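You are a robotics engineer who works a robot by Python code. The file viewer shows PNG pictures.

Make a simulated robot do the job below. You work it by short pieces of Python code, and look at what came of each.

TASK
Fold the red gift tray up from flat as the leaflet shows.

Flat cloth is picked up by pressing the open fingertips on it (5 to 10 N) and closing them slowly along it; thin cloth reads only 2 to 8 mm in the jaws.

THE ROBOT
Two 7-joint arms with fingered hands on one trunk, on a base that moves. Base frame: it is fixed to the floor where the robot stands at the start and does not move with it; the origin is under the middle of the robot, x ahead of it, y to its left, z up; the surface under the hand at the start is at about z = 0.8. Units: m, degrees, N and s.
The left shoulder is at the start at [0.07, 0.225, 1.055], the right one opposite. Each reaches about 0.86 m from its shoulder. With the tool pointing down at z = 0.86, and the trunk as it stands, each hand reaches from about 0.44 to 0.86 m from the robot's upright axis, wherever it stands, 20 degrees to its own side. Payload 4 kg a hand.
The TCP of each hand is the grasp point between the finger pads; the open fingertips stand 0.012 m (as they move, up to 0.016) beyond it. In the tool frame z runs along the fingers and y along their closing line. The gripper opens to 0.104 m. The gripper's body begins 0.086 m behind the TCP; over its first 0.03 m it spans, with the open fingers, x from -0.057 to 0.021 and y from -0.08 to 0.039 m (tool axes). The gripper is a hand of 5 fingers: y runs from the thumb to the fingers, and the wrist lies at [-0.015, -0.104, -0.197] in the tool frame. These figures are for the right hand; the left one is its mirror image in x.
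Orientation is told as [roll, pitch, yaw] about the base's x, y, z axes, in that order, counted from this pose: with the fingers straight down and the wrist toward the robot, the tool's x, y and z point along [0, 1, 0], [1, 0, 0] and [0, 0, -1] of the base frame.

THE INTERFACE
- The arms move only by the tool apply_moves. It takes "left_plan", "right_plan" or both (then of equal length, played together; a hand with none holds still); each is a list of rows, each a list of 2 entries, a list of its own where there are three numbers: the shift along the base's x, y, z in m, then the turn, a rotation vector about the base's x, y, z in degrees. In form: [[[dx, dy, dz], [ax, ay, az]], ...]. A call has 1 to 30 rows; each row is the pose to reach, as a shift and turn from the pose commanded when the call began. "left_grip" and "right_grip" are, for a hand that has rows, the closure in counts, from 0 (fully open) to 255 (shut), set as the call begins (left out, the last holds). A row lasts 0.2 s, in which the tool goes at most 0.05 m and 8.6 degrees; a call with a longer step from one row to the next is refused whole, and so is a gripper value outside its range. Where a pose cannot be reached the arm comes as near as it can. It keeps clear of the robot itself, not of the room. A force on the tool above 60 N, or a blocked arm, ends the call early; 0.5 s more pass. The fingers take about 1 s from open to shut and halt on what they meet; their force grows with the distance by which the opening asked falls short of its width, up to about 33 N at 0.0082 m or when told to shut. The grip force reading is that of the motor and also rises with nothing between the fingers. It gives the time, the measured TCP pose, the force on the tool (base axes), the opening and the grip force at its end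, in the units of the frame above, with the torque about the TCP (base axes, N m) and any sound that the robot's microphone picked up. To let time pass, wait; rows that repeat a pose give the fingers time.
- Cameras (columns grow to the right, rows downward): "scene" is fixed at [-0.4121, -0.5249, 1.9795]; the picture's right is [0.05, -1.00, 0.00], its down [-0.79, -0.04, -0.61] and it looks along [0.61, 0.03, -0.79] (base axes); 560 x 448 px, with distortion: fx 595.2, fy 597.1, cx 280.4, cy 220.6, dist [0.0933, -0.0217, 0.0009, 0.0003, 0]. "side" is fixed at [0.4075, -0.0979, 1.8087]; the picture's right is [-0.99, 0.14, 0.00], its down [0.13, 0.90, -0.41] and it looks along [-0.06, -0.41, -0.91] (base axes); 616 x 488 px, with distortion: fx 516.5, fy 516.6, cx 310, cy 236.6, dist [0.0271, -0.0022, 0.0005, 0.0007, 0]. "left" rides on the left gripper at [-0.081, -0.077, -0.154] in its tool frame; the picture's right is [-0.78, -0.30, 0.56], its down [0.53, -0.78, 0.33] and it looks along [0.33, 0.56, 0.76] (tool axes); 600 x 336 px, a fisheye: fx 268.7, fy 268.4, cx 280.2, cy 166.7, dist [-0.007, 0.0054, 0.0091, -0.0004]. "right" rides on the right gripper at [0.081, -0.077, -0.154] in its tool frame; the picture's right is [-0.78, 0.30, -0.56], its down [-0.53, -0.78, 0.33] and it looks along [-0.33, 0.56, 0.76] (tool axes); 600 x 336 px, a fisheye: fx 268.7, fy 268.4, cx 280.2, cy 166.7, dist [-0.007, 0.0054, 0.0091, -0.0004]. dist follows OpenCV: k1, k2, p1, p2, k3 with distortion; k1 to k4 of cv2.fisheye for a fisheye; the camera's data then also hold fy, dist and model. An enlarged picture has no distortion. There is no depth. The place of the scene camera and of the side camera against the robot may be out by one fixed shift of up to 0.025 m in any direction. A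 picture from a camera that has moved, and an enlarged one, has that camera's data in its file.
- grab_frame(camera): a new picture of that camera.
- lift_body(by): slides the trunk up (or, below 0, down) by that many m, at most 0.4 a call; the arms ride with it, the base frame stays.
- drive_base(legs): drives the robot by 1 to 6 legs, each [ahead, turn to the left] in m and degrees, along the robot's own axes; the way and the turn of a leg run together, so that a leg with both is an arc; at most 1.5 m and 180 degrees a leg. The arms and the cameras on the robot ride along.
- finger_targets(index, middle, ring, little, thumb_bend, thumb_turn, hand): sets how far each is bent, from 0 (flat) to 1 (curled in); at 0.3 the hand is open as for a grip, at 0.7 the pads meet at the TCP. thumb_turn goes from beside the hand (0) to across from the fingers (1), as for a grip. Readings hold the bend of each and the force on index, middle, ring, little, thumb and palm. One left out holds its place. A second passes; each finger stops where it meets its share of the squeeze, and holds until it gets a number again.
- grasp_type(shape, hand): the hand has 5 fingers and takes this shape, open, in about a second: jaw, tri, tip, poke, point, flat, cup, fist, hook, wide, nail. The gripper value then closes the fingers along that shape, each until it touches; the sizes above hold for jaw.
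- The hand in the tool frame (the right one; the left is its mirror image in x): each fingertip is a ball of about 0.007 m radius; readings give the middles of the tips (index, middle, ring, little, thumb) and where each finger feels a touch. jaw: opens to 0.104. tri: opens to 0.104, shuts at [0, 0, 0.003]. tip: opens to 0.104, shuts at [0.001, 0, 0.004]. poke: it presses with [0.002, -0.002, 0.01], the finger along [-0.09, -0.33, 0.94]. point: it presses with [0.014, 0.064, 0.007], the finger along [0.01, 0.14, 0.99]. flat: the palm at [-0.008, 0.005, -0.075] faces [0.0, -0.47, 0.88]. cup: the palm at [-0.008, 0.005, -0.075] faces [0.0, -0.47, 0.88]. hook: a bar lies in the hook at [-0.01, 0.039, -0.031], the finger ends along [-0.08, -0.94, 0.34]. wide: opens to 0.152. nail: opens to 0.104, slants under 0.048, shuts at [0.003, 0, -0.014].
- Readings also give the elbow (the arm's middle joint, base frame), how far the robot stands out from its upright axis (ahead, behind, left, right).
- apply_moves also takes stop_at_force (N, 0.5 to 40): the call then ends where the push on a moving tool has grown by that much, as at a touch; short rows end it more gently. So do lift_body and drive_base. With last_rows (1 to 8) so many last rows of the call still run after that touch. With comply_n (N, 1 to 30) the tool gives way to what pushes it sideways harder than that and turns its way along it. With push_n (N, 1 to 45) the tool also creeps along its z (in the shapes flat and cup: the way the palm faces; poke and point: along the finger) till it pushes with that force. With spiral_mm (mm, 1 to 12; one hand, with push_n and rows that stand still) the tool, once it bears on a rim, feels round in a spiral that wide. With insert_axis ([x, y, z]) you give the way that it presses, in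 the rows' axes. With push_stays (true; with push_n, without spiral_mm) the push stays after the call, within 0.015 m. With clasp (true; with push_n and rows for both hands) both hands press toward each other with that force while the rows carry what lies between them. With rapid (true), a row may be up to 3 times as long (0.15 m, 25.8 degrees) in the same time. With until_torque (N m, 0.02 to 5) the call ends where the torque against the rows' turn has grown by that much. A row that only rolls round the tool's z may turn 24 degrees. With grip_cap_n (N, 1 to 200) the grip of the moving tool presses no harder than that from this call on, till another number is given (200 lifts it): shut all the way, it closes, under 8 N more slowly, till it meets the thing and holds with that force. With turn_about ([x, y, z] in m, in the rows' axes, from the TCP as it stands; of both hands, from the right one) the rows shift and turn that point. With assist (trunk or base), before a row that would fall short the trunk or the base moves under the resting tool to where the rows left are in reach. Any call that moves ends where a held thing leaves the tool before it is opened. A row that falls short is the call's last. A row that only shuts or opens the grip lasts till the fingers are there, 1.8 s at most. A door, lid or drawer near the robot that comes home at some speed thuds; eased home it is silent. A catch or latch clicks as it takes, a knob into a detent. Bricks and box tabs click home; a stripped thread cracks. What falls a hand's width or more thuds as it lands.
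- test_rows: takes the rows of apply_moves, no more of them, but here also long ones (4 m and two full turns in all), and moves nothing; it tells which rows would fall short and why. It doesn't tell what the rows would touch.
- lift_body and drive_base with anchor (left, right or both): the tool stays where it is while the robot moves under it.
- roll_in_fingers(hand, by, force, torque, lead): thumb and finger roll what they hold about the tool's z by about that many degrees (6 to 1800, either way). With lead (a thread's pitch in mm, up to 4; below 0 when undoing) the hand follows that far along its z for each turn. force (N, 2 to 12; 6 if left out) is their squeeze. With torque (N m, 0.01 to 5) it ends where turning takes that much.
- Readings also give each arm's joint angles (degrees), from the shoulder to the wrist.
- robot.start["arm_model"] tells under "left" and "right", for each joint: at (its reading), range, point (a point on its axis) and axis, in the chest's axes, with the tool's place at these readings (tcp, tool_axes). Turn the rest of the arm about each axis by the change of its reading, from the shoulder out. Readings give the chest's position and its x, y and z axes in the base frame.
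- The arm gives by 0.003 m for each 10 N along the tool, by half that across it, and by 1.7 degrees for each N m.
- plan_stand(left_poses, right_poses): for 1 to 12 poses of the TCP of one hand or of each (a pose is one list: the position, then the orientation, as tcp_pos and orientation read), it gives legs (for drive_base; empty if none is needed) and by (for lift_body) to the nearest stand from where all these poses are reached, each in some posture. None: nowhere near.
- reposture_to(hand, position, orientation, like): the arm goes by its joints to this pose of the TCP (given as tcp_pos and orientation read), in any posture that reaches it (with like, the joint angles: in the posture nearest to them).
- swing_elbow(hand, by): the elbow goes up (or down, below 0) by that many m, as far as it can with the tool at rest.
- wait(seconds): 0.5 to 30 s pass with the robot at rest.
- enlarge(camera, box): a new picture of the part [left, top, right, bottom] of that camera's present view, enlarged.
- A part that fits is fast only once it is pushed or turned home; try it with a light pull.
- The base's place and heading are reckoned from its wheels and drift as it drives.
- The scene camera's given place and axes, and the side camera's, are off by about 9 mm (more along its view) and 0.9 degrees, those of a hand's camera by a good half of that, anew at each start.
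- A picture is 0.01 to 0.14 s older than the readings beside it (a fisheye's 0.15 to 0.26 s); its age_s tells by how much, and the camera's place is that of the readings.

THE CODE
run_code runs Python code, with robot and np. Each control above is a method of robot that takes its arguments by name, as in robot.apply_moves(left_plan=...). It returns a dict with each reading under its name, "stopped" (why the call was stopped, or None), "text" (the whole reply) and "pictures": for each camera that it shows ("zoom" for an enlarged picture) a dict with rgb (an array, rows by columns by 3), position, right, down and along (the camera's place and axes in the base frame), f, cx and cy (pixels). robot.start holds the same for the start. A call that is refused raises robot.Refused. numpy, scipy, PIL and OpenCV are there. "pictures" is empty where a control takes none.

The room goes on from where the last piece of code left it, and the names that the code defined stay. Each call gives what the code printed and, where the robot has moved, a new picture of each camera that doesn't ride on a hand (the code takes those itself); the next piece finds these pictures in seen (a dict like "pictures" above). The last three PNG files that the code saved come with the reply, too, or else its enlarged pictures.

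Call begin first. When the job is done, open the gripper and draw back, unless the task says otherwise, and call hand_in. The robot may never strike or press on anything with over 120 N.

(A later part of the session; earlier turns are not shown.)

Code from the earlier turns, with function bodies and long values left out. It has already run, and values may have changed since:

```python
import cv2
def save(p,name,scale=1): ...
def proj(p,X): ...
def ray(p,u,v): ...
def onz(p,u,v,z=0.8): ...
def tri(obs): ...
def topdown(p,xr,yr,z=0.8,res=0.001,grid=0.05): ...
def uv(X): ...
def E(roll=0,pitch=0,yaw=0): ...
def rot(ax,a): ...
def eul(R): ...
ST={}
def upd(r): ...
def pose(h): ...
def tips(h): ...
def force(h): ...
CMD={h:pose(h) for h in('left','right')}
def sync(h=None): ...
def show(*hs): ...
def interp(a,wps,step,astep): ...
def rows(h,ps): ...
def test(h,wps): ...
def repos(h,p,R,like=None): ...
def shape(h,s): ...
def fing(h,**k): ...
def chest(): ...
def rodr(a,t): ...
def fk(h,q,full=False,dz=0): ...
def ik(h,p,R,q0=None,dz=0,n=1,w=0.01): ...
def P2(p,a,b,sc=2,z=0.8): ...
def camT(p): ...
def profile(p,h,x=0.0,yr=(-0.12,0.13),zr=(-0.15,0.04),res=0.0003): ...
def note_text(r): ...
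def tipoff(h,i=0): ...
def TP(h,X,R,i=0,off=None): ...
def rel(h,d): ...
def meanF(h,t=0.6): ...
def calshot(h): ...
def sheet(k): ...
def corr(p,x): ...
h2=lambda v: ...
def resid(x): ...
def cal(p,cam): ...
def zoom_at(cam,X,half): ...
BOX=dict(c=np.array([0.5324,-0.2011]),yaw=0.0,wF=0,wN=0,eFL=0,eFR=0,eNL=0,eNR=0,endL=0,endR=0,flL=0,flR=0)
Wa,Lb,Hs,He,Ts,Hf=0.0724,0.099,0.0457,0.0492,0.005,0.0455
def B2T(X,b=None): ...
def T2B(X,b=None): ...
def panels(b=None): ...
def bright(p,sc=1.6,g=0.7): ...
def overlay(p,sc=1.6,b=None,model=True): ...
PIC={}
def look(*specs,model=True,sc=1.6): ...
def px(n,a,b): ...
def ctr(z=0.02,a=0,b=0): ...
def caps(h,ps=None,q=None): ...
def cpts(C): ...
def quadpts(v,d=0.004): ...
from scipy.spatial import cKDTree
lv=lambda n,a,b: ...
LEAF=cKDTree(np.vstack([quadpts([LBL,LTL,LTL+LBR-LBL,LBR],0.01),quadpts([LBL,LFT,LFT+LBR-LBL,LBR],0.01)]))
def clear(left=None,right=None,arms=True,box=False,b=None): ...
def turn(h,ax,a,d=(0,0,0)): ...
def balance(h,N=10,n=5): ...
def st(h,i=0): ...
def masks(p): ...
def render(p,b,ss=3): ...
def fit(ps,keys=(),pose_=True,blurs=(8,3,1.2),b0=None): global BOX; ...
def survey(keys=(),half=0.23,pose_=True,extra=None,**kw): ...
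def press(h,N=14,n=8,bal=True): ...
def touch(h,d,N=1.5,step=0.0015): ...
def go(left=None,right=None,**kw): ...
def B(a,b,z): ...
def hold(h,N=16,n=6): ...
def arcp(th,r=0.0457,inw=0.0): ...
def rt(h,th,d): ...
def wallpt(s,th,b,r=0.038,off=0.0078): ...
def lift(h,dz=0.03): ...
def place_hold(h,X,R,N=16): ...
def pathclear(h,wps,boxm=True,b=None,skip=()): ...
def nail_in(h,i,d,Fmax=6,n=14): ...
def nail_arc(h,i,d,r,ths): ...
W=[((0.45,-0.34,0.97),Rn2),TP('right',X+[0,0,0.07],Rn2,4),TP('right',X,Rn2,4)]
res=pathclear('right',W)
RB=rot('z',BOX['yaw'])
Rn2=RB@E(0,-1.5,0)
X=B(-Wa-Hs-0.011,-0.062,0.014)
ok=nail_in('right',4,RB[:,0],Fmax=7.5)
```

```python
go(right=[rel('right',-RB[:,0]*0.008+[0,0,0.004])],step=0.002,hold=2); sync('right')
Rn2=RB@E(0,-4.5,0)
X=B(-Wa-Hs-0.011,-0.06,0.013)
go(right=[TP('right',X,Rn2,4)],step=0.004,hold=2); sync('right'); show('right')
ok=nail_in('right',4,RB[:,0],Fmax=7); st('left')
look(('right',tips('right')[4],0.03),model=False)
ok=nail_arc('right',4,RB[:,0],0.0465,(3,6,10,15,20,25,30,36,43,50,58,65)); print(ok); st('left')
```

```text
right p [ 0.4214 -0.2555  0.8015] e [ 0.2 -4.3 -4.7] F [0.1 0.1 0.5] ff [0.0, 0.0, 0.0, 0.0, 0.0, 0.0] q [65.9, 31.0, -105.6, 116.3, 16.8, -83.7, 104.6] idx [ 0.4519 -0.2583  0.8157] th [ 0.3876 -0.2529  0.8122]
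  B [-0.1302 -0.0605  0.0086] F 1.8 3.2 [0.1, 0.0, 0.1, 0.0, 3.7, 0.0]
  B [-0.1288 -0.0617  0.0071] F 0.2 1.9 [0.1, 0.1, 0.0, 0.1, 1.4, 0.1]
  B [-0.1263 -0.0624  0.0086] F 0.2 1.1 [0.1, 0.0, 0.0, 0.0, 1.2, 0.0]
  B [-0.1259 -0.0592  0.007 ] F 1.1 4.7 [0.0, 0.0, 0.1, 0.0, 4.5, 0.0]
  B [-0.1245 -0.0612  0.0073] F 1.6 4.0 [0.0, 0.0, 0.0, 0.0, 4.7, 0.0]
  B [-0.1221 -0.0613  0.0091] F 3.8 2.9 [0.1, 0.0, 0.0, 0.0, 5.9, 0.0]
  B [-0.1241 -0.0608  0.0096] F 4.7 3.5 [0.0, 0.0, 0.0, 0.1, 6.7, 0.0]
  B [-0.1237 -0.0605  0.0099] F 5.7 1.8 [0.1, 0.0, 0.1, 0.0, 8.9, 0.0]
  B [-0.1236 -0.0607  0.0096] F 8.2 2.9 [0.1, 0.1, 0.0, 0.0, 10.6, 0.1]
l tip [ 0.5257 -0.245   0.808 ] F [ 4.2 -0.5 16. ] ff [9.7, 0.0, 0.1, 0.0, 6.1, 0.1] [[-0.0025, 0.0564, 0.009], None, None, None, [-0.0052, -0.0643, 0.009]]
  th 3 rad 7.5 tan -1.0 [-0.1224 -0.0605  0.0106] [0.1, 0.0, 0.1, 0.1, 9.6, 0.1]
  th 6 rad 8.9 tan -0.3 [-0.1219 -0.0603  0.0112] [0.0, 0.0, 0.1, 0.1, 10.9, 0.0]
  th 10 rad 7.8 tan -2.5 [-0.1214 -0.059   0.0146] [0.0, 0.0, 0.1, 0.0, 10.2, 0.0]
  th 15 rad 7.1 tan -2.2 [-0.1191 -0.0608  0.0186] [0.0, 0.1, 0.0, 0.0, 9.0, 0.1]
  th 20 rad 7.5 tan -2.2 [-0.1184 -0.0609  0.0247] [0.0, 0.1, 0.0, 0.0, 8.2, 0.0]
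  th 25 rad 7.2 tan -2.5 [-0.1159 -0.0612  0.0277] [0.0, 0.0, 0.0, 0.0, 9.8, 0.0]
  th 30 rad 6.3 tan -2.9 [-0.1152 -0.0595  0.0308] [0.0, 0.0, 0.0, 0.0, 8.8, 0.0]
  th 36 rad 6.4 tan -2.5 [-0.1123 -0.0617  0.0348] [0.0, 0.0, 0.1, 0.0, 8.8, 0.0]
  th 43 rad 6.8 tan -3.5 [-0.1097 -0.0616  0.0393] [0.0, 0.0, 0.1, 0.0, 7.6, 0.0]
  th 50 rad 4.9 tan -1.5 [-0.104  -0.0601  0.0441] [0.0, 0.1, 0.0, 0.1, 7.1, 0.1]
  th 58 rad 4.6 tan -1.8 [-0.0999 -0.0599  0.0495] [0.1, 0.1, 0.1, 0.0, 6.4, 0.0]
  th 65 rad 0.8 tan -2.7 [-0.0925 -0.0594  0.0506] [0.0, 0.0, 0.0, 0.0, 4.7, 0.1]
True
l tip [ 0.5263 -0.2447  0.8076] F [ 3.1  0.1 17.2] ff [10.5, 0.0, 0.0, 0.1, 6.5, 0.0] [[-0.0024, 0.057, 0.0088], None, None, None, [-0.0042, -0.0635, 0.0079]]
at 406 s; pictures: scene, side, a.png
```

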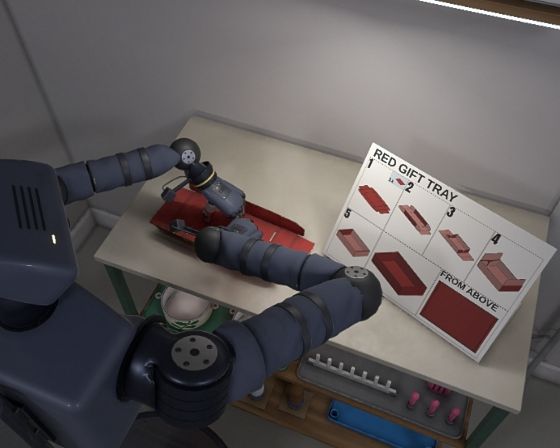

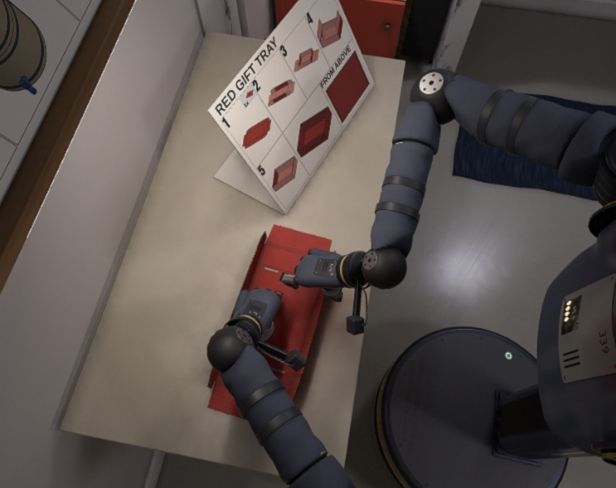

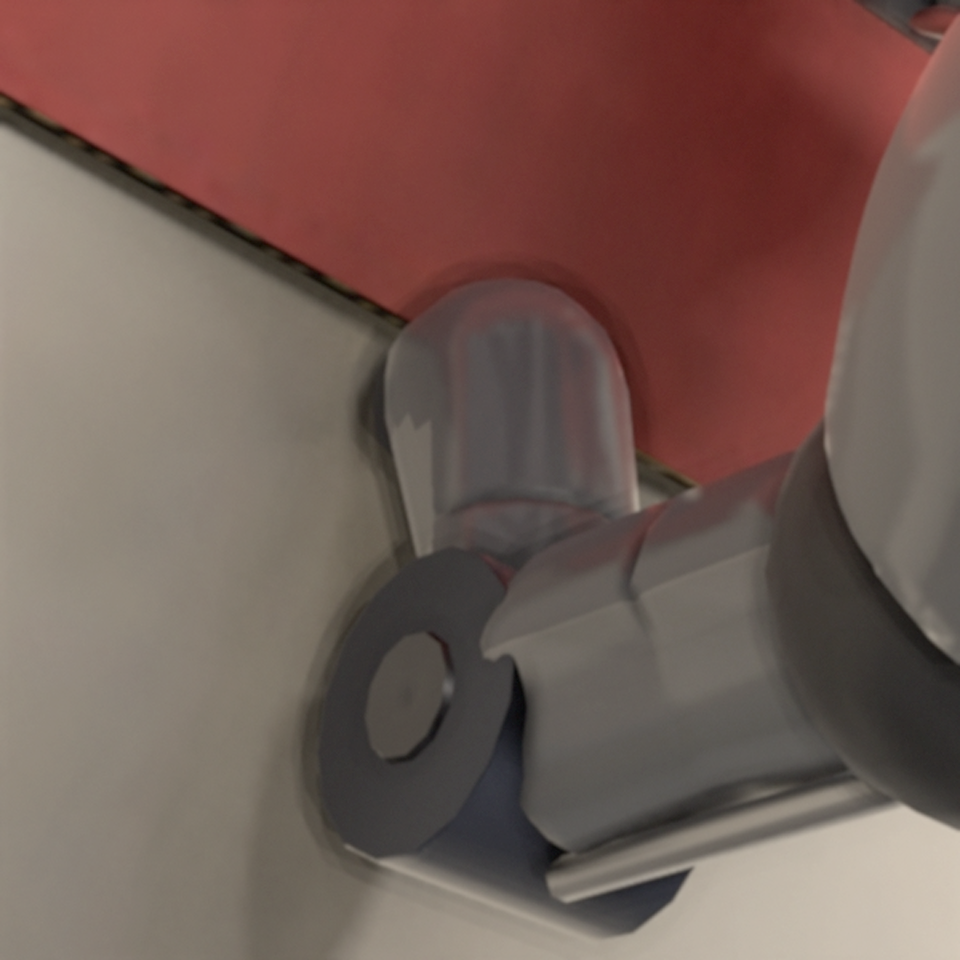

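```python
def back_arc(h,d,r,th0,ths):
    p0,Rq=CMD[h]; d=np.array(d,float); f=lambda th:-d*r*np.cos(np.radians(th))+np.array([0,0,r*np.sin(np.radians(th))])
    go(**{h:[(p0+f(t)-f(th0),Rq) for t in ths]},step=0.002)
back_arc('right',RB[:,0],0.0465,65,(55,45,36))
go(right=[rel('right',-RB[:,0]*0.012),rel('right',-RB[:,0]*0.02+[0,0,0.03]),rel('right',-RB[:,0]*0.03+[0,-0.03,0.08])],step=0.008,hold=1); sync('right')
shape('right','point'); upd(robot.wait(seconds=1.5)); print(ST['right_fingertips'])
survey(['wF','wN'],b0={**BOX,'wN':38})
RB=rot('z',BOX['yaw']); Rp=RB@E(0,-8,15); bb=-0.06
for th in (38,70,90,105,124): print(th,clear(None,TP('right',wallpt(-1,th,bb,r=0.039),Rp),box=True,b={**BOX,'wN':th}), ik('right',*TP('right',wallpt(-1,th,bb),Rp))[0][2:4])
```

```text
[[0.0147, 0.0625, -0.0001], [-0.0089, -0.0074, -0.0572], [-0.0246, -0.0101, -0.0624], [-0.0371, -0.0093, -0.0675], [0.0183, 0.0309, -0.027]]
fit {'c': [0.5251, -0.2019], 'yaw': -4.6, 'wF': 90.8, 'wN': 41.7, 'eFL': 0.0, 'eFR': 0.0, 'eNL': 0.0, 'eNR': 0.0, 'endL': 0.0, 'endR': 0.0, 'flL': 0.0, 'flR': 0.0} res 325.9
38 {'left-leaf': ('f0', (0.184)), 'right-leaf': ('f3', (0.22)), 'r:f0-wN': -0.004, 'hands': ('f0', 'f0', (0.097))} (13, array([ 36.,  44., -82., 131.,  -2., -79.,  77.]))
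70 {'left-leaf': ('f0', (0.184)), 'right-leaf': ('f3', (0.212)), 'r:f0-wN': -0.0, 'hands': ('f0', 'f0', (0.081))} (13, array([ 26.,  42., -66., 131.,  -0., -79.,  65.]))
90 {'left-leaf': ('f0', (0.184)), 'right-leaf': ('f3', (0.203)), 'r:f0-wN': -0.0, 'hands': ('f0', 'f0', (0.068))} (14, array([ 45.,  45., -84., 130.,   5., -78.,  78.]))
105 {'left-leaf': ('f0', (0.184)), 'right-leaf': ('f3', (0.195)), 'r:f0-wN': -0.0, 'hands': ('f0', 'f0', (0.058))} (15, array([ 30.,  42., -67., 129.,   4., -78.,  65.]))
124 {'left-leaf': ('f0', (0.184)), 'right-leaf': ('f3', (0.184)), 'r:f0-wN': -0.0, 'hands': ('f0', 'f0', (0.046))} (18, array([ 34.,  42., -70., 126.,   6., -76.,  67.]))
at 421 s; pictures: scene, side, a.png, b.png
```

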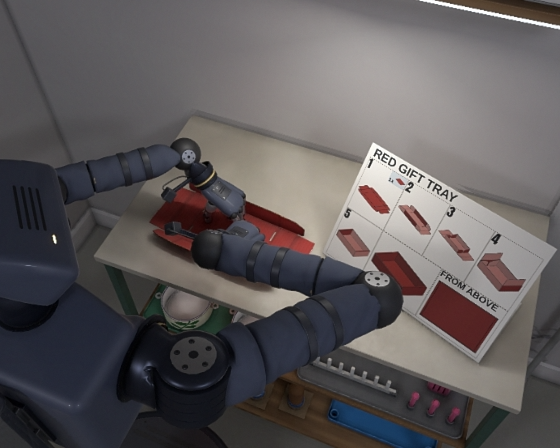

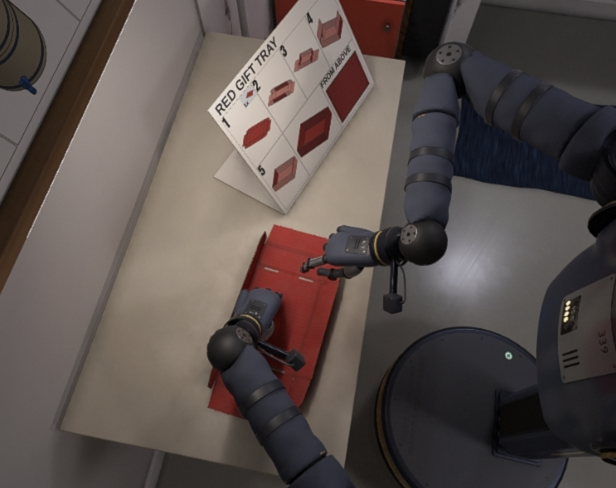

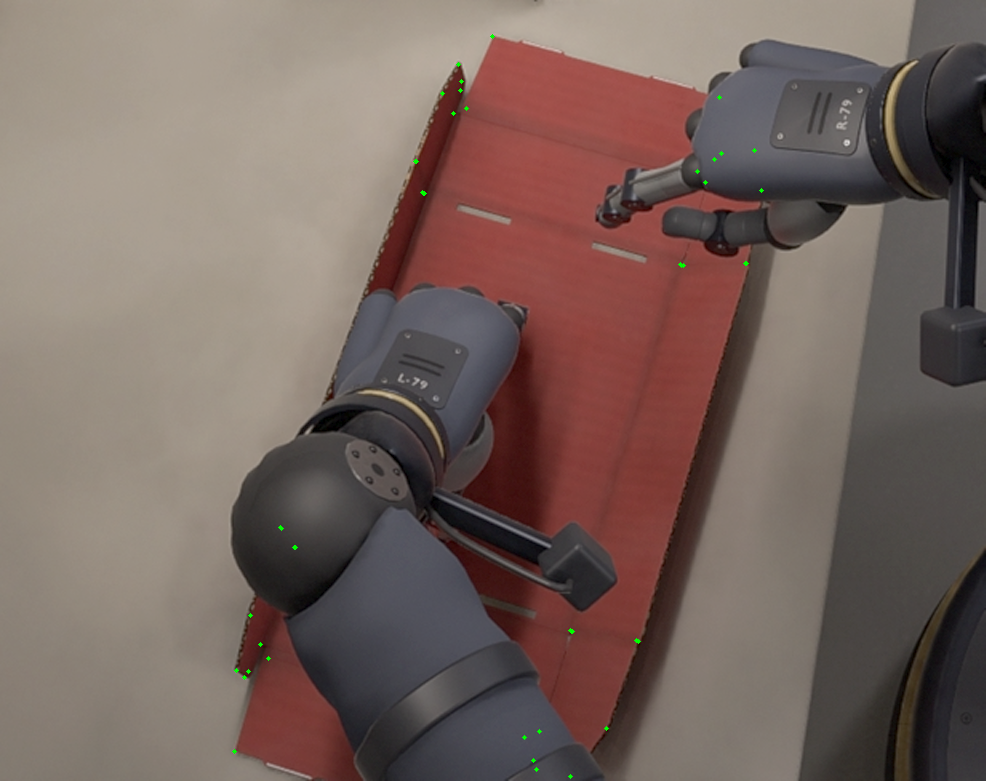

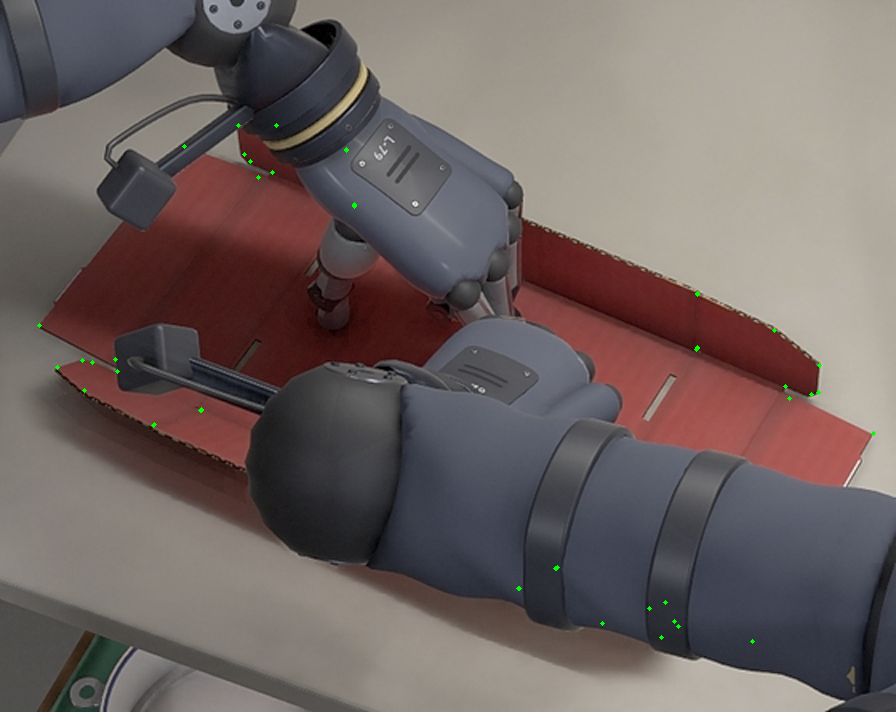

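```python
Rp=RB@E(0,-5,30); bb=-0.05
X0=wallpt(-1,42,bb,r=0.039)-RB@[0.014,0,0]
W=[TP('right',X0+[0,0,0.06],Rp),TP('right',X0,Rp)]
pathclear('right',W)
go(right=W,step=0.015,hold=1); sync('right'); st('right')
for th in (42,55,70,85,100,110,118):
    go(right=[TP('right',wallpt(-1,th,bb,r=0.038),Rp)],step=0.003,hold=1); print(rt('right',th,-RB[:,0]),end=' '); st('right')
    if np.linalg.norm(force('right'))>12: break
go(right=[TP('right',wallpt(-1,t,bb),Rp) for t in (105,95,85,75,68)],step=0.003,hold=2); st('right')
survey(['wF','wN'],b0={**BOX,'wN':88})
```

```text
path right 9 jm 6 {'hand': (0.05, 'f0/palm', 0), 'table': (0.013, 'f0', 8), 'wN': (0.007, 'f0', 7)}
r tip [ 0.4023 -0.241   0.8205] F [ 0.9 -0.3 -0.3] ff [0.0, 0.1, 0.0, 0.1, 0.0, 0.0] 
th 42 rad 2.1 tan 1.2 r tip [ 0.4137 -0.2431  0.8216] F [-0.7  0.6  2.3] ff [2.6, 0.0, 0.1, 0.1, 0.0, 0.0] [[0.0115, 0.0656, -0.0124], None, None, None, None]
th 55 rad -0.1 tan -1.7 r tip [ 0.4195 -0.2453  0.828 ] F [-1.3  0.8 -1.1] ff [1.3, 0.1, 0.0, 0.0, 0.0, 0.0] [[0.0102, 0.0672, -0.0126], None, None, None, None]
th 70 rad 0.0 tan -2.5 r tip [ 0.4258 -0.2448  0.8329] F [-2.4 -0.2 -0.8] ff [2.1, 0.0, 0.0, 0.0, 0.0, 0.1] [[0.0112, 0.0684, -0.003], None, None, None, None]
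th 85 rad -0.8 tan -2.1 r tip [ 0.4376 -0.2447  0.8403] F [-2.  -0.1 -1. ] ff [2.2, 0.1, 0.1, 0.1, 0.0, 0.0] [[0.0117, 0.0696, -0.0027], None, None, None, None]
th 100 rad -0.6 tan -2.7 r tip [ 0.445  -0.2467  0.8395] F [-2.7  0.8 -0.1] ff [2.7, 0.0, 0.0, 0.0, 0.0, 0.1] [[0.0109, 0.0684, 0.0047], None, None, None, None]
th 110 rad -1.0 tan -2.6 r tip [ 0.4518 -0.2482  0.8397] F [-2.8 -0.5 -0.1] ff [2.6, 0.0, 0.0, 0.0, 0.1, 0.0] [[0.0103, 0.0681, 0.0061], None, None, None, None]
th 118 rad 0.4 tan -1.7 r tip [ 0.4622 -0.2439  0.8402] F [-1.3  0.1  1.1] ff [2.2, 0.0, 0.0, 0.0, 0.0, 0.0] [[0.0111, 0.0701, 0.004], None, None, None, None]
r tip [ 0.4228 -0.2459  0.8326] F [-0.9 -0.5 -0.2] ff [0.1, 0.0, 0.1, 0.0, 0.0, 0.0] 
fit {'c': [0.5245, -0.2018], 'yaw': -4.8, 'wF': 89.8, 'wN': 91.1, 'eFL': 0.0, 'eFR': 0.0, 'eNL': 0.0, 'eNR': 0.0, 'endL': 0.0, 'endR': 0.0, 'flL': 0.0, 'flR': 0.0} res 887.3
at 443 s; pictures: scene, side, a.png, b.png
```

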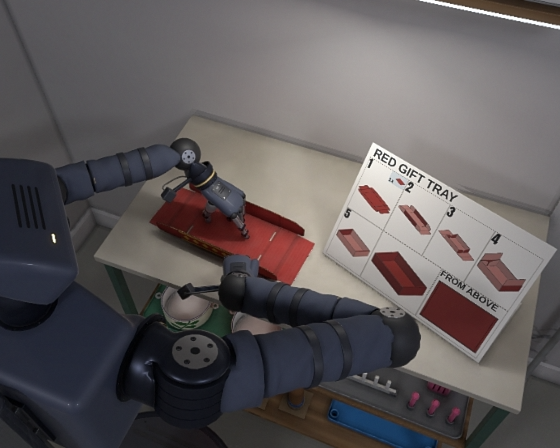

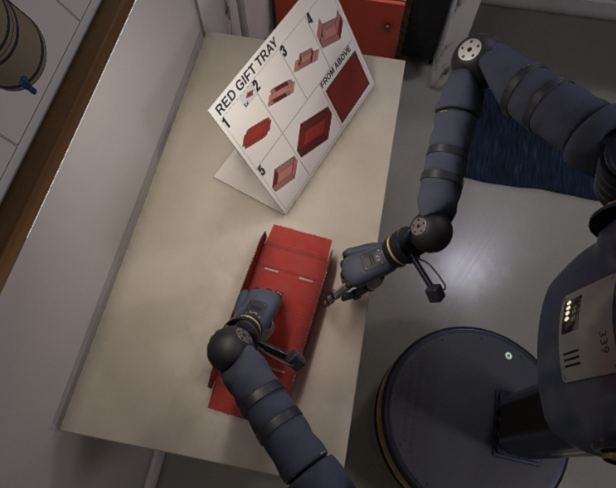

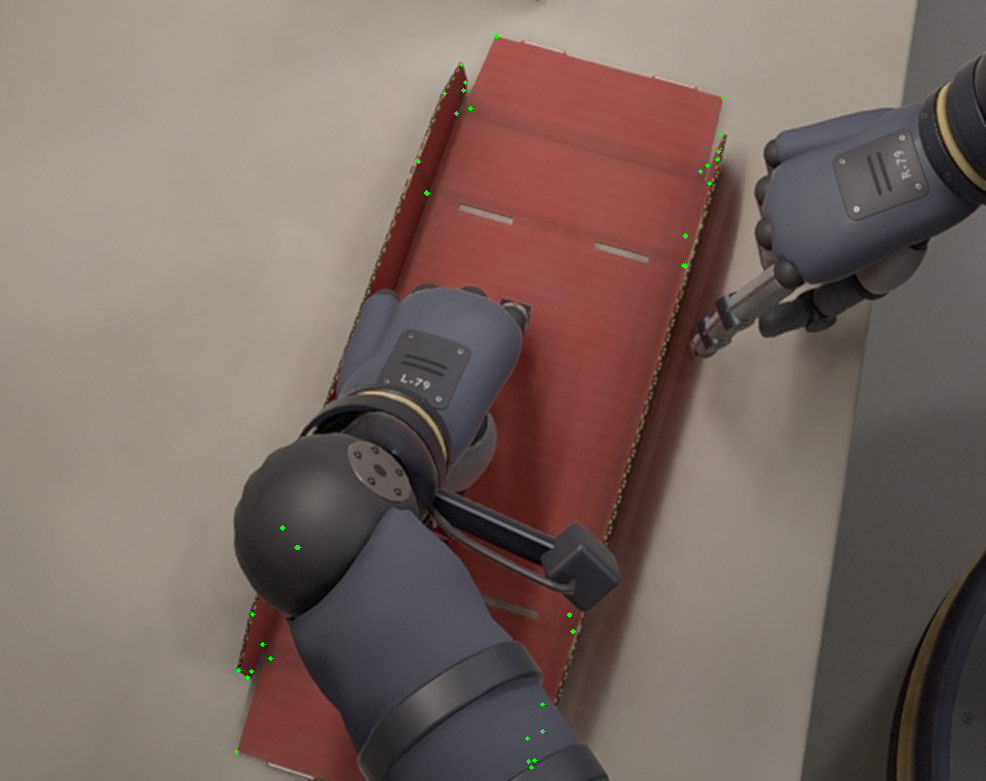

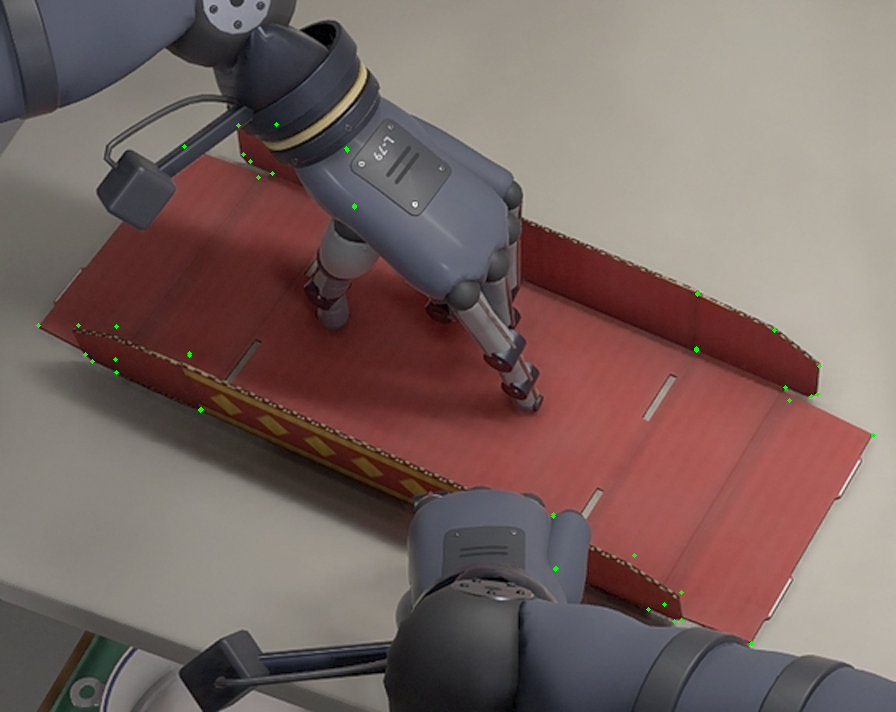

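```python
def masks(p):
    a=np.asarray(p['rgb']).astype(np.float32); r_,g,b=a[...,0],a[...,1],a[...,2]
    red=((r_>1.7*g)|(r_>2.0*b))&(r_>25)
    tab=(~red)&(r_-b>0.085*r_)&(g>b*1.03)&(r_>45)
    valid=cv2.morphologyEx((red|tab).astype(np.uint8),cv2.MORPH_CLOSE,np.ones((3,3),np.uint8))
    valid=cv2.erode(valid,np.ones((5,5),np.uint8))
    red=cv2.morphologyEx(red.astype(np.uint8),cv2.MORPH_CLOSE,np.ones((3,3),np.uint8))
    return red.astype(np.float32),valid.astype(np.float32)
def edge_angle(key,idx,obs,rng=(0,200)):
    # angle 'key' that puts the clicked pixels on the panel edge idx=(panel,i,j)
    out=[]
    for p,u,v in obs:
        best=None
        for t in np.arange(*rng,0.5):
            P=panels({**BOX,key:t})[idx[0]]; a,b=proj(p,P[idx[1]]),proj(p,P[idx[2]])
            d=abs((b-a)[0]*(v-a[1])-(b-a)[1]*(u-a[0]))/np.linalg.norm(b-a)
            if best is None or d<best[0]: best=(d,t)
        out.append((best[1],round(best[0],1)))
    print(key,[(float(a),float(b)) for a,b in out])
edge_angle('wN',('wN',1,2),[px('b',185,366),px('b',400,461),px('a',637,452),px('a',672,330)],(60,120))
edge_angle('wF',('wF',1,2),[px('b',697,293),px('b',560,233),px('a',395,222)],(60,120))
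fit([PIC['a'][0],PIC['b'][0]],['wF','wN'])
```

```text
wN [(82.5, 0.0), (82.5, 0.2), (80.5, 0.1), (81.5, 0.0)]
wF [(90.0, 0.0), (87.5, 0.0), (90.0, 0.0)]
fit {'c': [0.5243, -0.2018], 'yaw': -4.7, 'wF': 88.8, 'wN': 62.5, 'eFL': 0.0, 'eFR': 0.0, 'eNL': 0.0, 'eNR': 0.0, 'endL': 0.0, 'endR': 0.0, 'flL': 0.0, 'flR': 0.0} res 447.6
at 443 s; pictures: none, as the robot has not moved
```

```python
BOX['wN']=82.; BOX['wF']=89.5
go(right=[TP('right',wallpt(-1,t,bb),Rp) for t in (80,90,100,110,119,127)],step=0.003,hold=3); st('right')
go(right=[TP('right',wallpt(-1,t,bb),Rp) for t in (115,105,95,85,72)],step=0.003,hold=1); st('right')
go(right=[rel('right',(-0.005,0,0.04)),rel('right',(0.0,-0.12,0.13))],step=0.02)
lift('left',0.03); go(left=[((0.52,-0.15,0.92),E(0,0,-90)),((0.52,0.0,0.95),E(0,0,-90))]); sync()
BOX['wN']=90.; survey([])
```

```text
r tip [ 0.4629 -0.2462  0.8382] F [-2.4 -0.  -0.1] ff [2.6, 0.1, 0.0, 0.0, 0.1, 0.0] [[0.0111, 0.0691, 0.0056], None, None, None, None]
r tip [ 0.4268 -0.2437  0.8345] F [ 0.7 -0.1 -0.1] ff [0.0, 0.1, 0.0, 0.0, 0.2, 0.0] 
off left 0.0104 0.9
fit {'c': [0.5239, -0.1998], 'yaw': -4.8, 'wF': 89.5, 'wN': 90.0, 'eFL': 0.0, 'eFR': 0.0, 'eNL': 0.0, 'eNR': 0.0, 'endL': 0.0, 'endR': 0.0, 'flL': 0.0, 'flR': 0.0} res 145.0
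at 460 s; pictures: scene, side, a.png, b.png
```

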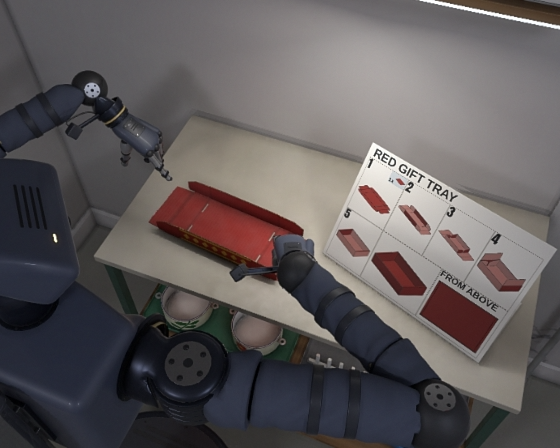

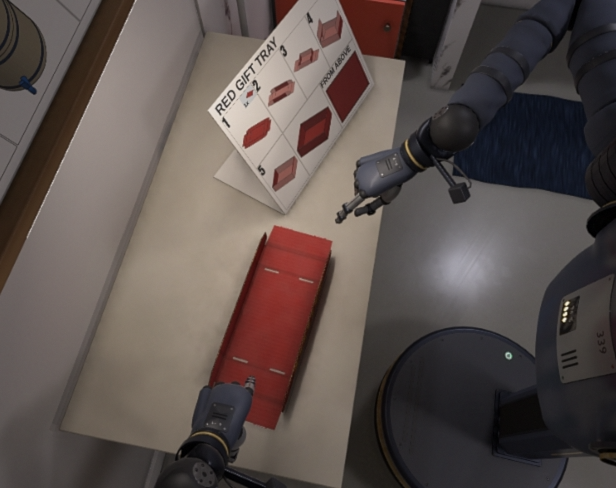

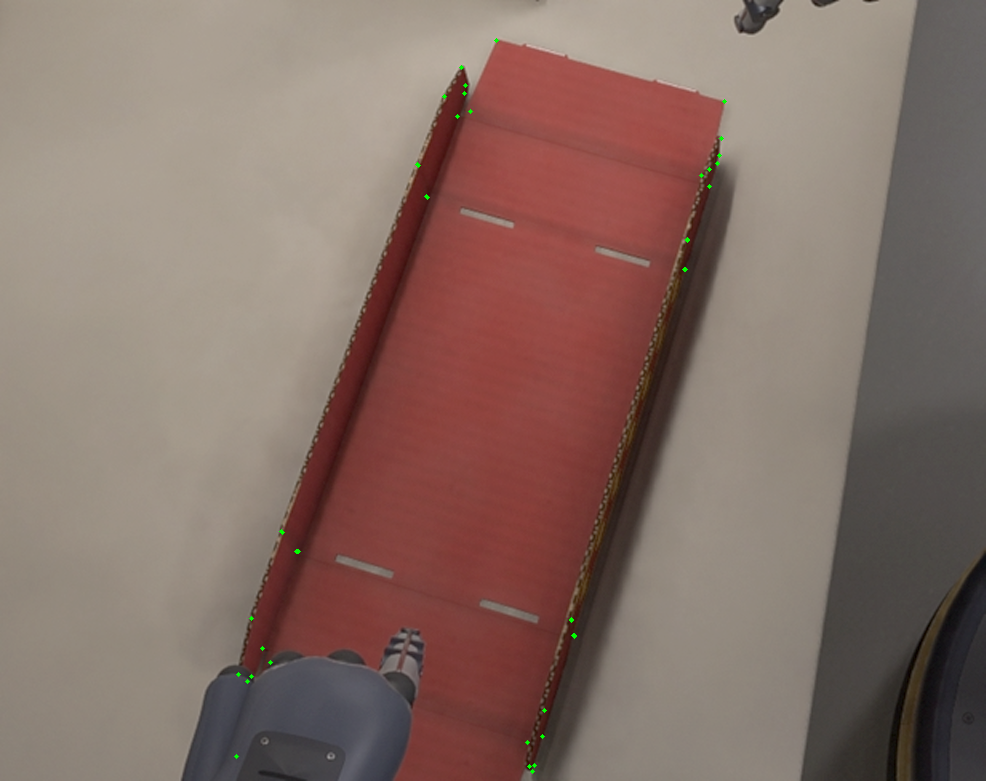

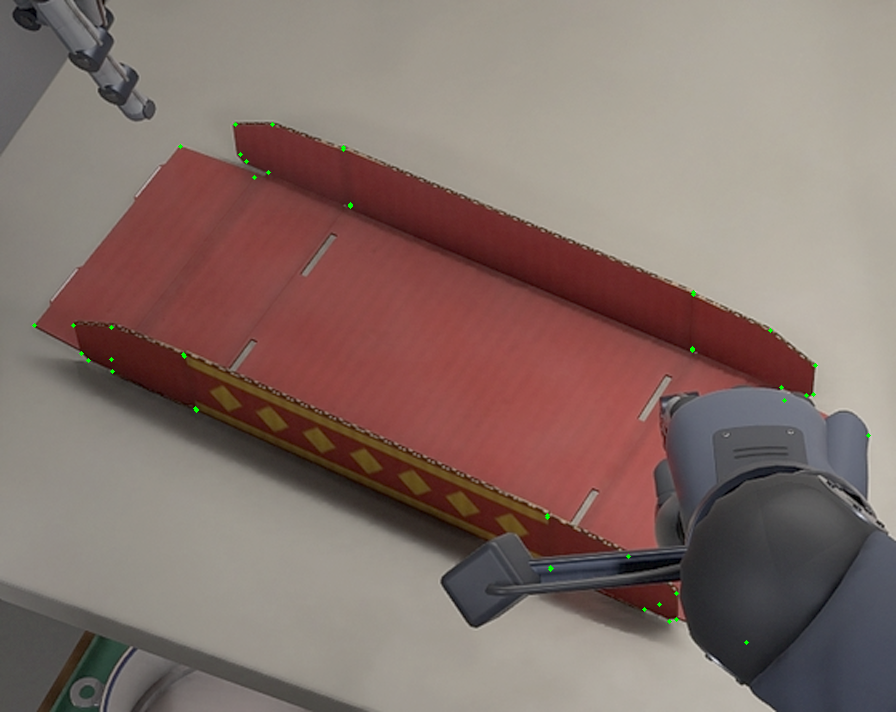

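```python
def release(h,dz=0.03):
    sync(h); go(**{h:[CMD[h]]},hold=4,push_n=1.5); sync(h)
    _g=go(**{h:[rel(h,(0,0,dz))]},step=0.008,hold=1); sync(h)
RB=rot('z',BOX['yaw']); Rh=RB@E(0,-0.5,-90); Xh=B(-0.005,0.02,0.012)
W=[((Xh[0],Xh[1],0.90),Rh),(Xh+[0,0,0.01],Rh)]; pathclear('left',W)
go(left=W[:1]); place_hold('left',Xh,Rh,N=6)
c0=np.r_[BOX['c'],0]; c1=np.array([0.522,-0.165,0]); Rz=rot('z',-BOX['yaw'])
p,R=CMD['left']; go(left=[(c1+Rz@(p-c0),Rz@R)],step=0.002,astep=1,hold=2,push_n=6,push_stays=True); st('left')
BOX['c']=c1[:2].copy(); BOX['yaw']=0.
hold('left',10); survey([])
```

```text
path left 19 jm 40 {'table': (0.01, 'thumb', 18)}
left holding [-0.8 -0.2  5.9] [2.3, 0.1, 0.1, 0.0, 3.7, 0.1] 6
l tip [ 0.5178 -0.2052  0.8065] F [-0.  -1.1  6.5] ff [1.5, 0.0, 0.0, 0.1, 17.0, 0.0] [[-0.0004, 0.0582, 0.0076], None, None, None, [-0.0013, -0.0599, 0.0075]]
left holding [ 1.4 -1.3 10. ] [8.0, 0.0, 0.0, 0.0, 11.9, 0.1] 10
fit {'c': [0.5201, -0.1796], 'yaw': -2.3, 'wF': 89.5, 'wN': 90.0, 'eFL': 0.0, 'eFR': 0.0, 'eNL': 0.0, 'eNR': 0.0, 'endL': 0.0, 'endR': 0.0, 'flL': 0.0, 'flR': 0.0} res 297.7
at 483 s; pictures: scene, side, a.png, b.png
```

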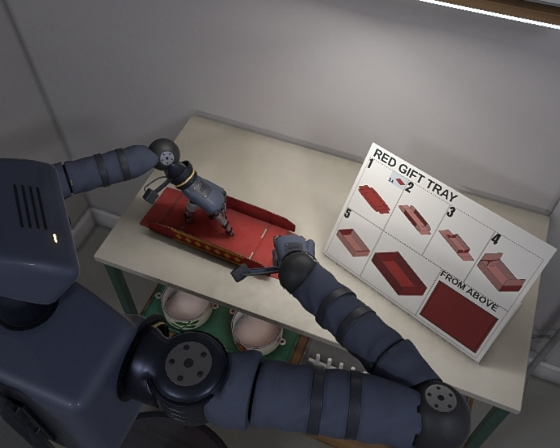

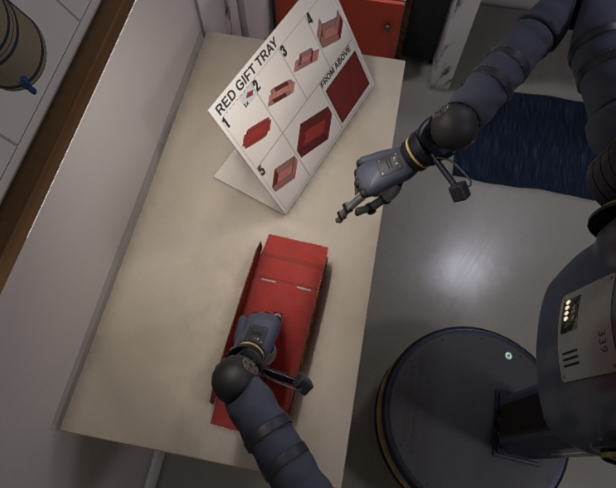

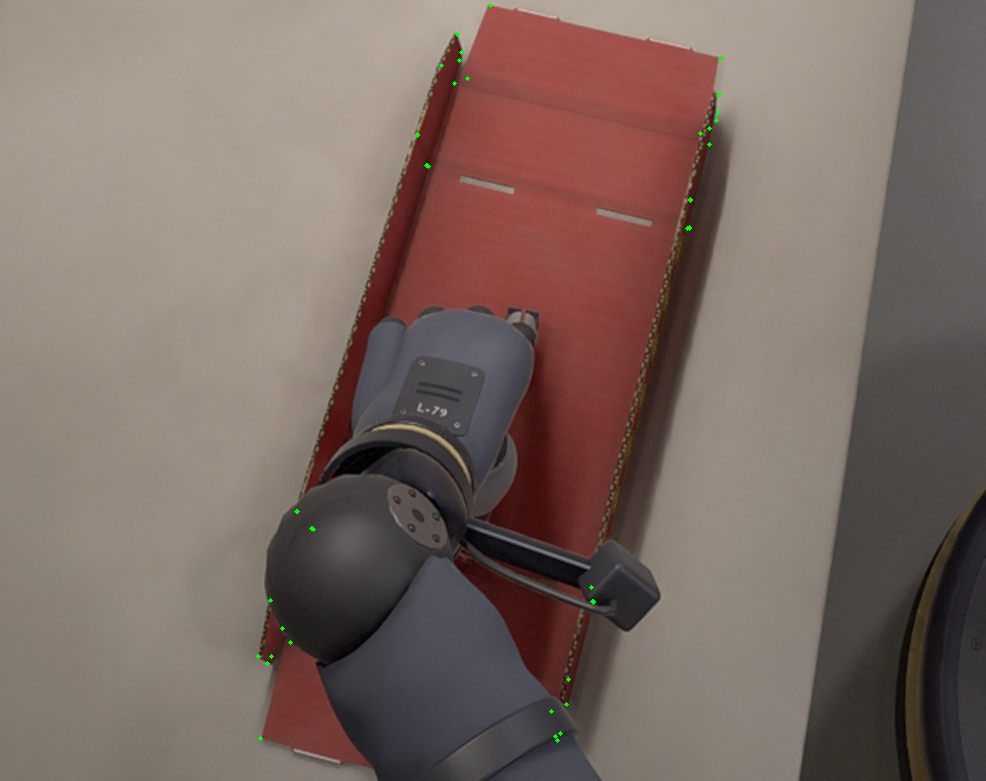

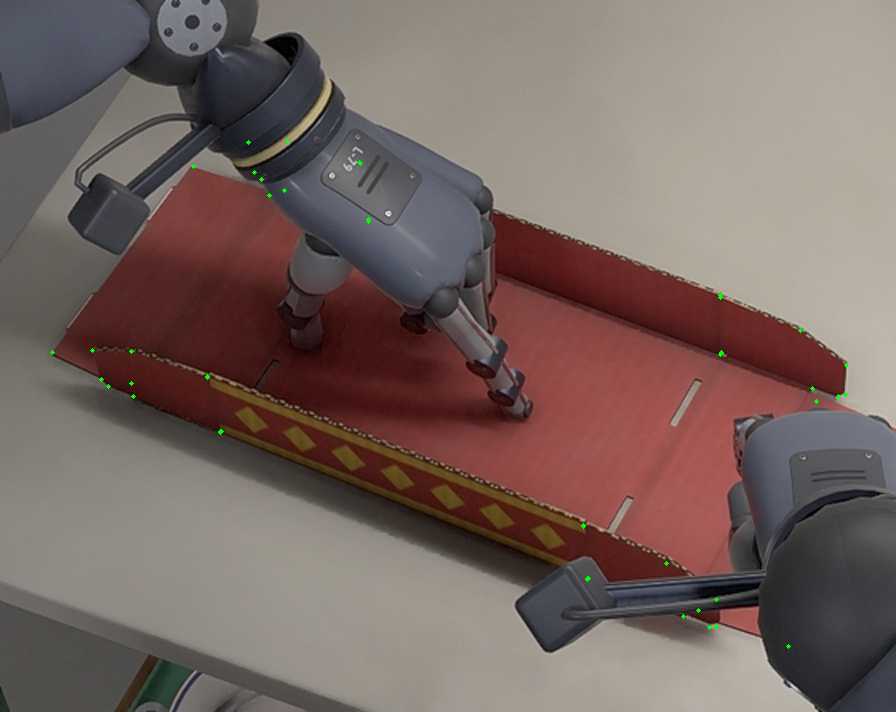

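```python
def earpt(s,k,e,r=0.036,off=0.0088,z=0.029):
    t=np.radians(e); g=np.array([-s*np.sin(t),k*np.cos(t)]); n=np.array([s*np.cos(t),k*np.sin(t)])
    x=np.array([s*Wa,k*Lb])+r*g+off*n; return B(x[0],x[1],z)
RB=rot('z',BOX['yaw'])
for yaw in (20,45,70):
  Rp=RB@E(0,20,yaw)
  for s,nm in((1,'eFR'),(-1,'eNR')):
    for e in (0,60,122):
        x=TP('right',earpt(s,-1,e),Rp)
        print(yaw,nm,e,clear(None,x,box=True,b={**BOX,nm:e}).replace("'left-leaf': ('f0', (0.2","")[10:],ik('right',*x)[0][2])
```

```text
20 eFR 0 ght-leaf': ('f3', (0.063)), 'r:f0-eFR': 0.001, 'hands': ('palm', 'thumb', (0.121))} 48
20 eFR 60 ght-leaf': ('palm', (0.082)), 'r:f0-eFR': 0.001, 'hands': ('f0', 'f0', (0.096))} 45
20 eFR 122 ght-leaf': ('palm', (0.118)), 'r:f0-eFR': 0.001, 'hands': ('f0', 'f0', (0.06))} 43
20 eNR 0 ght-leaf': ('palm', (0.156)), 'r:f0-eNR': -0.0, 'hands': ('f0', 'f0', (0.122))} 24
20 eNR 60 ght-leaf': ('palm', (0.134)), 'r:f0-eNR': 0.001, 'hands': ('f0', 'f0', (0.095))} 31
20 eNR 122 ght-leaf': ('palm', (0.152)), 'r:f0-eNR': 0.001, 'hands': ('f0', 'f0', (0.059))} 35
45 eFR 0 ght-leaf': ('f3', (0.062)), 'r:f0-eFR': 0.001, 'hands': ('f0', 'f0', (0.122))} 49
45 eFR 60 ght-leaf': ('f3', (0.077)), 'r:f0-eFR': 0.001, 'hands': ('f0', 'f0', (0.096))} 48
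45 eFR 122 ght-leaf': ('f3', (0.114)), 'r:f0-eFR': 0.001, 'hands': ('f0', 'f0', (0.06))} 46
45 eNR 0 ght-leaf': ('f3', (0.142)), 'r:f0-eNR': -0.0, 'hands': ('f0', 'f0', (0.122))} 30
45 eNR 60 ght-leaf': ('f3', (0.121)), 'r:f0-eNR': 0.0, 'hands': ('f0', 'f0', (0.095))} 37
45 eNR 122 ght-leaf': ('f3', (0.141)), 'r:f0-eNR': 0.001, 'hands': ('f0', 'f0', (0.059))} 41
70 eFR 0 ght-leaf': ('wrist', (0.049)), 'r:f0-eFR': 0.001, 'hands': ('f0', 'f0', (0.122))} 47
70 eFR 60 ght-leaf': ('wrist', (0.076)), 'r:f0-eFR': 0.001, 'hands': ('f0', 'f0', (0.096))} 47
70 eFR 122 ght-leaf': ('wrist', (0.108)), 'r:f0-eFR': 0.0, 'hands': ('f0', 'f0', (0.06))} 50
70 eNR 0 ght-leaf': ('f3', (0.132)), 'r:f0-eNR': -0.001, 'hands': ('palm', 'palm', (0.118))} 38
70 eNR 60 ght-leaf': ('f3', (0.116)), 'r:f0-eNR': 0.0, 'hands': ('f0', 'f0', (0.095))} 46
70 eNR 122 ght-leaf': ('f3', (0.141)), 'r:f0-eNR': 0.001, 'hands': ('f0', 'f0', (0.059))} 47
at 483 s; pictures: none, as the robot has not moved
```

```python
def fold_ear(h,s,k,R,e0,e1,eback=80):
    nm='e'+('F' if s>0 else 'N')+('L' if k>0 else 'R')
    X0=earpt(s,k,e0,off=0.018); z0=tips(h)[0][2]
    W=[TP(h,(X0[0],X0[1],max(z0,0.885)),R),TP(h,(X0[0],X0[1],0.87),R),TP(h,X0,R)]
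    res=pathclear(h,W); assert res['hand'][0]>0.012 and res['leaf'][0]>0.015
    go(**{h:W},step=0.02,hold=1); sync(h)
    es=list(np.arange(e0,e1,12))+[e1]
    for ch in np.array_split(es,3):
        if len(ch)==0: continue
        go(**{h:[TP(h,earpt(s,k,e),R) for e in ch]},step=0.004,hold=1); print(ch[-1],end=' '); st(h)
        if np.linalg.norm(force(h))>6: print('high force'); return
    go(**{h:[TP(h,earpt(s,k,e),R) for e in np.linspace(e1,eback,5)[1:]]},step=0.004); st(h)
    go(**{h:[rel(h,(0,0,0.05))]},step=0.01); BOX[nm]=e1-30.
Rp=RB@E(0,20,40); sync('right')
fold_ear('right',1,-1,Rp,0,120,eback=75)
go(right=[rel('right',(-0.12,-0.05,0.03))])
survey([])
```

```text
path right 23 jm 8 {'table': (0.021, 'f0', 22)}
36 r tip [ 0.5762 -0.3129  0.8273] F [ 0.4 -0.3 -0.5] ff [0.6, 0.0, 0.0, 0.0, 0.0, 0.0] [[0.0111, 0.0691, 0.0056], None, None, None, None]
84 r tip [ 0.5541 -0.2925  0.8286] F [-0.8  0.5  0.5] ff [0.8, 0.1, 0.0, 0.0, 0.0, 0.1] [[0.0206, 0.0655, -0.0147], None, None, None, None]
120 r tip [ 0.551  -0.2709  0.829 ] F [ 0.2 -0.8  0.2] ff [0.5, 0.1, 0.0, 0.0, 0.0, 0.1] [[0.016, 0.0663, -0.0171], None, None, None, None]
r tip [ 0.5558 -0.2978  0.8295] F [ 0.1 -0.1  1.1] ff [0.0, 0.0, 0.0, 0.1, 0.0, 0.0] 
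fit {'c': [0.5208, -0.1765], 'yaw': -2.2, 'wF': 89.5, 'wN': 90.0, 'eFL': 0.0, 'eFR': 90.0, 'eNL': 0.0, 'eNR': 0.0, 'endL': 0.0, 'endR': 0.0, 'flL': 0.0, 'flR': 0.0} res 381.1
at 505 s; pictures: scene, side, a.png, b.png
```

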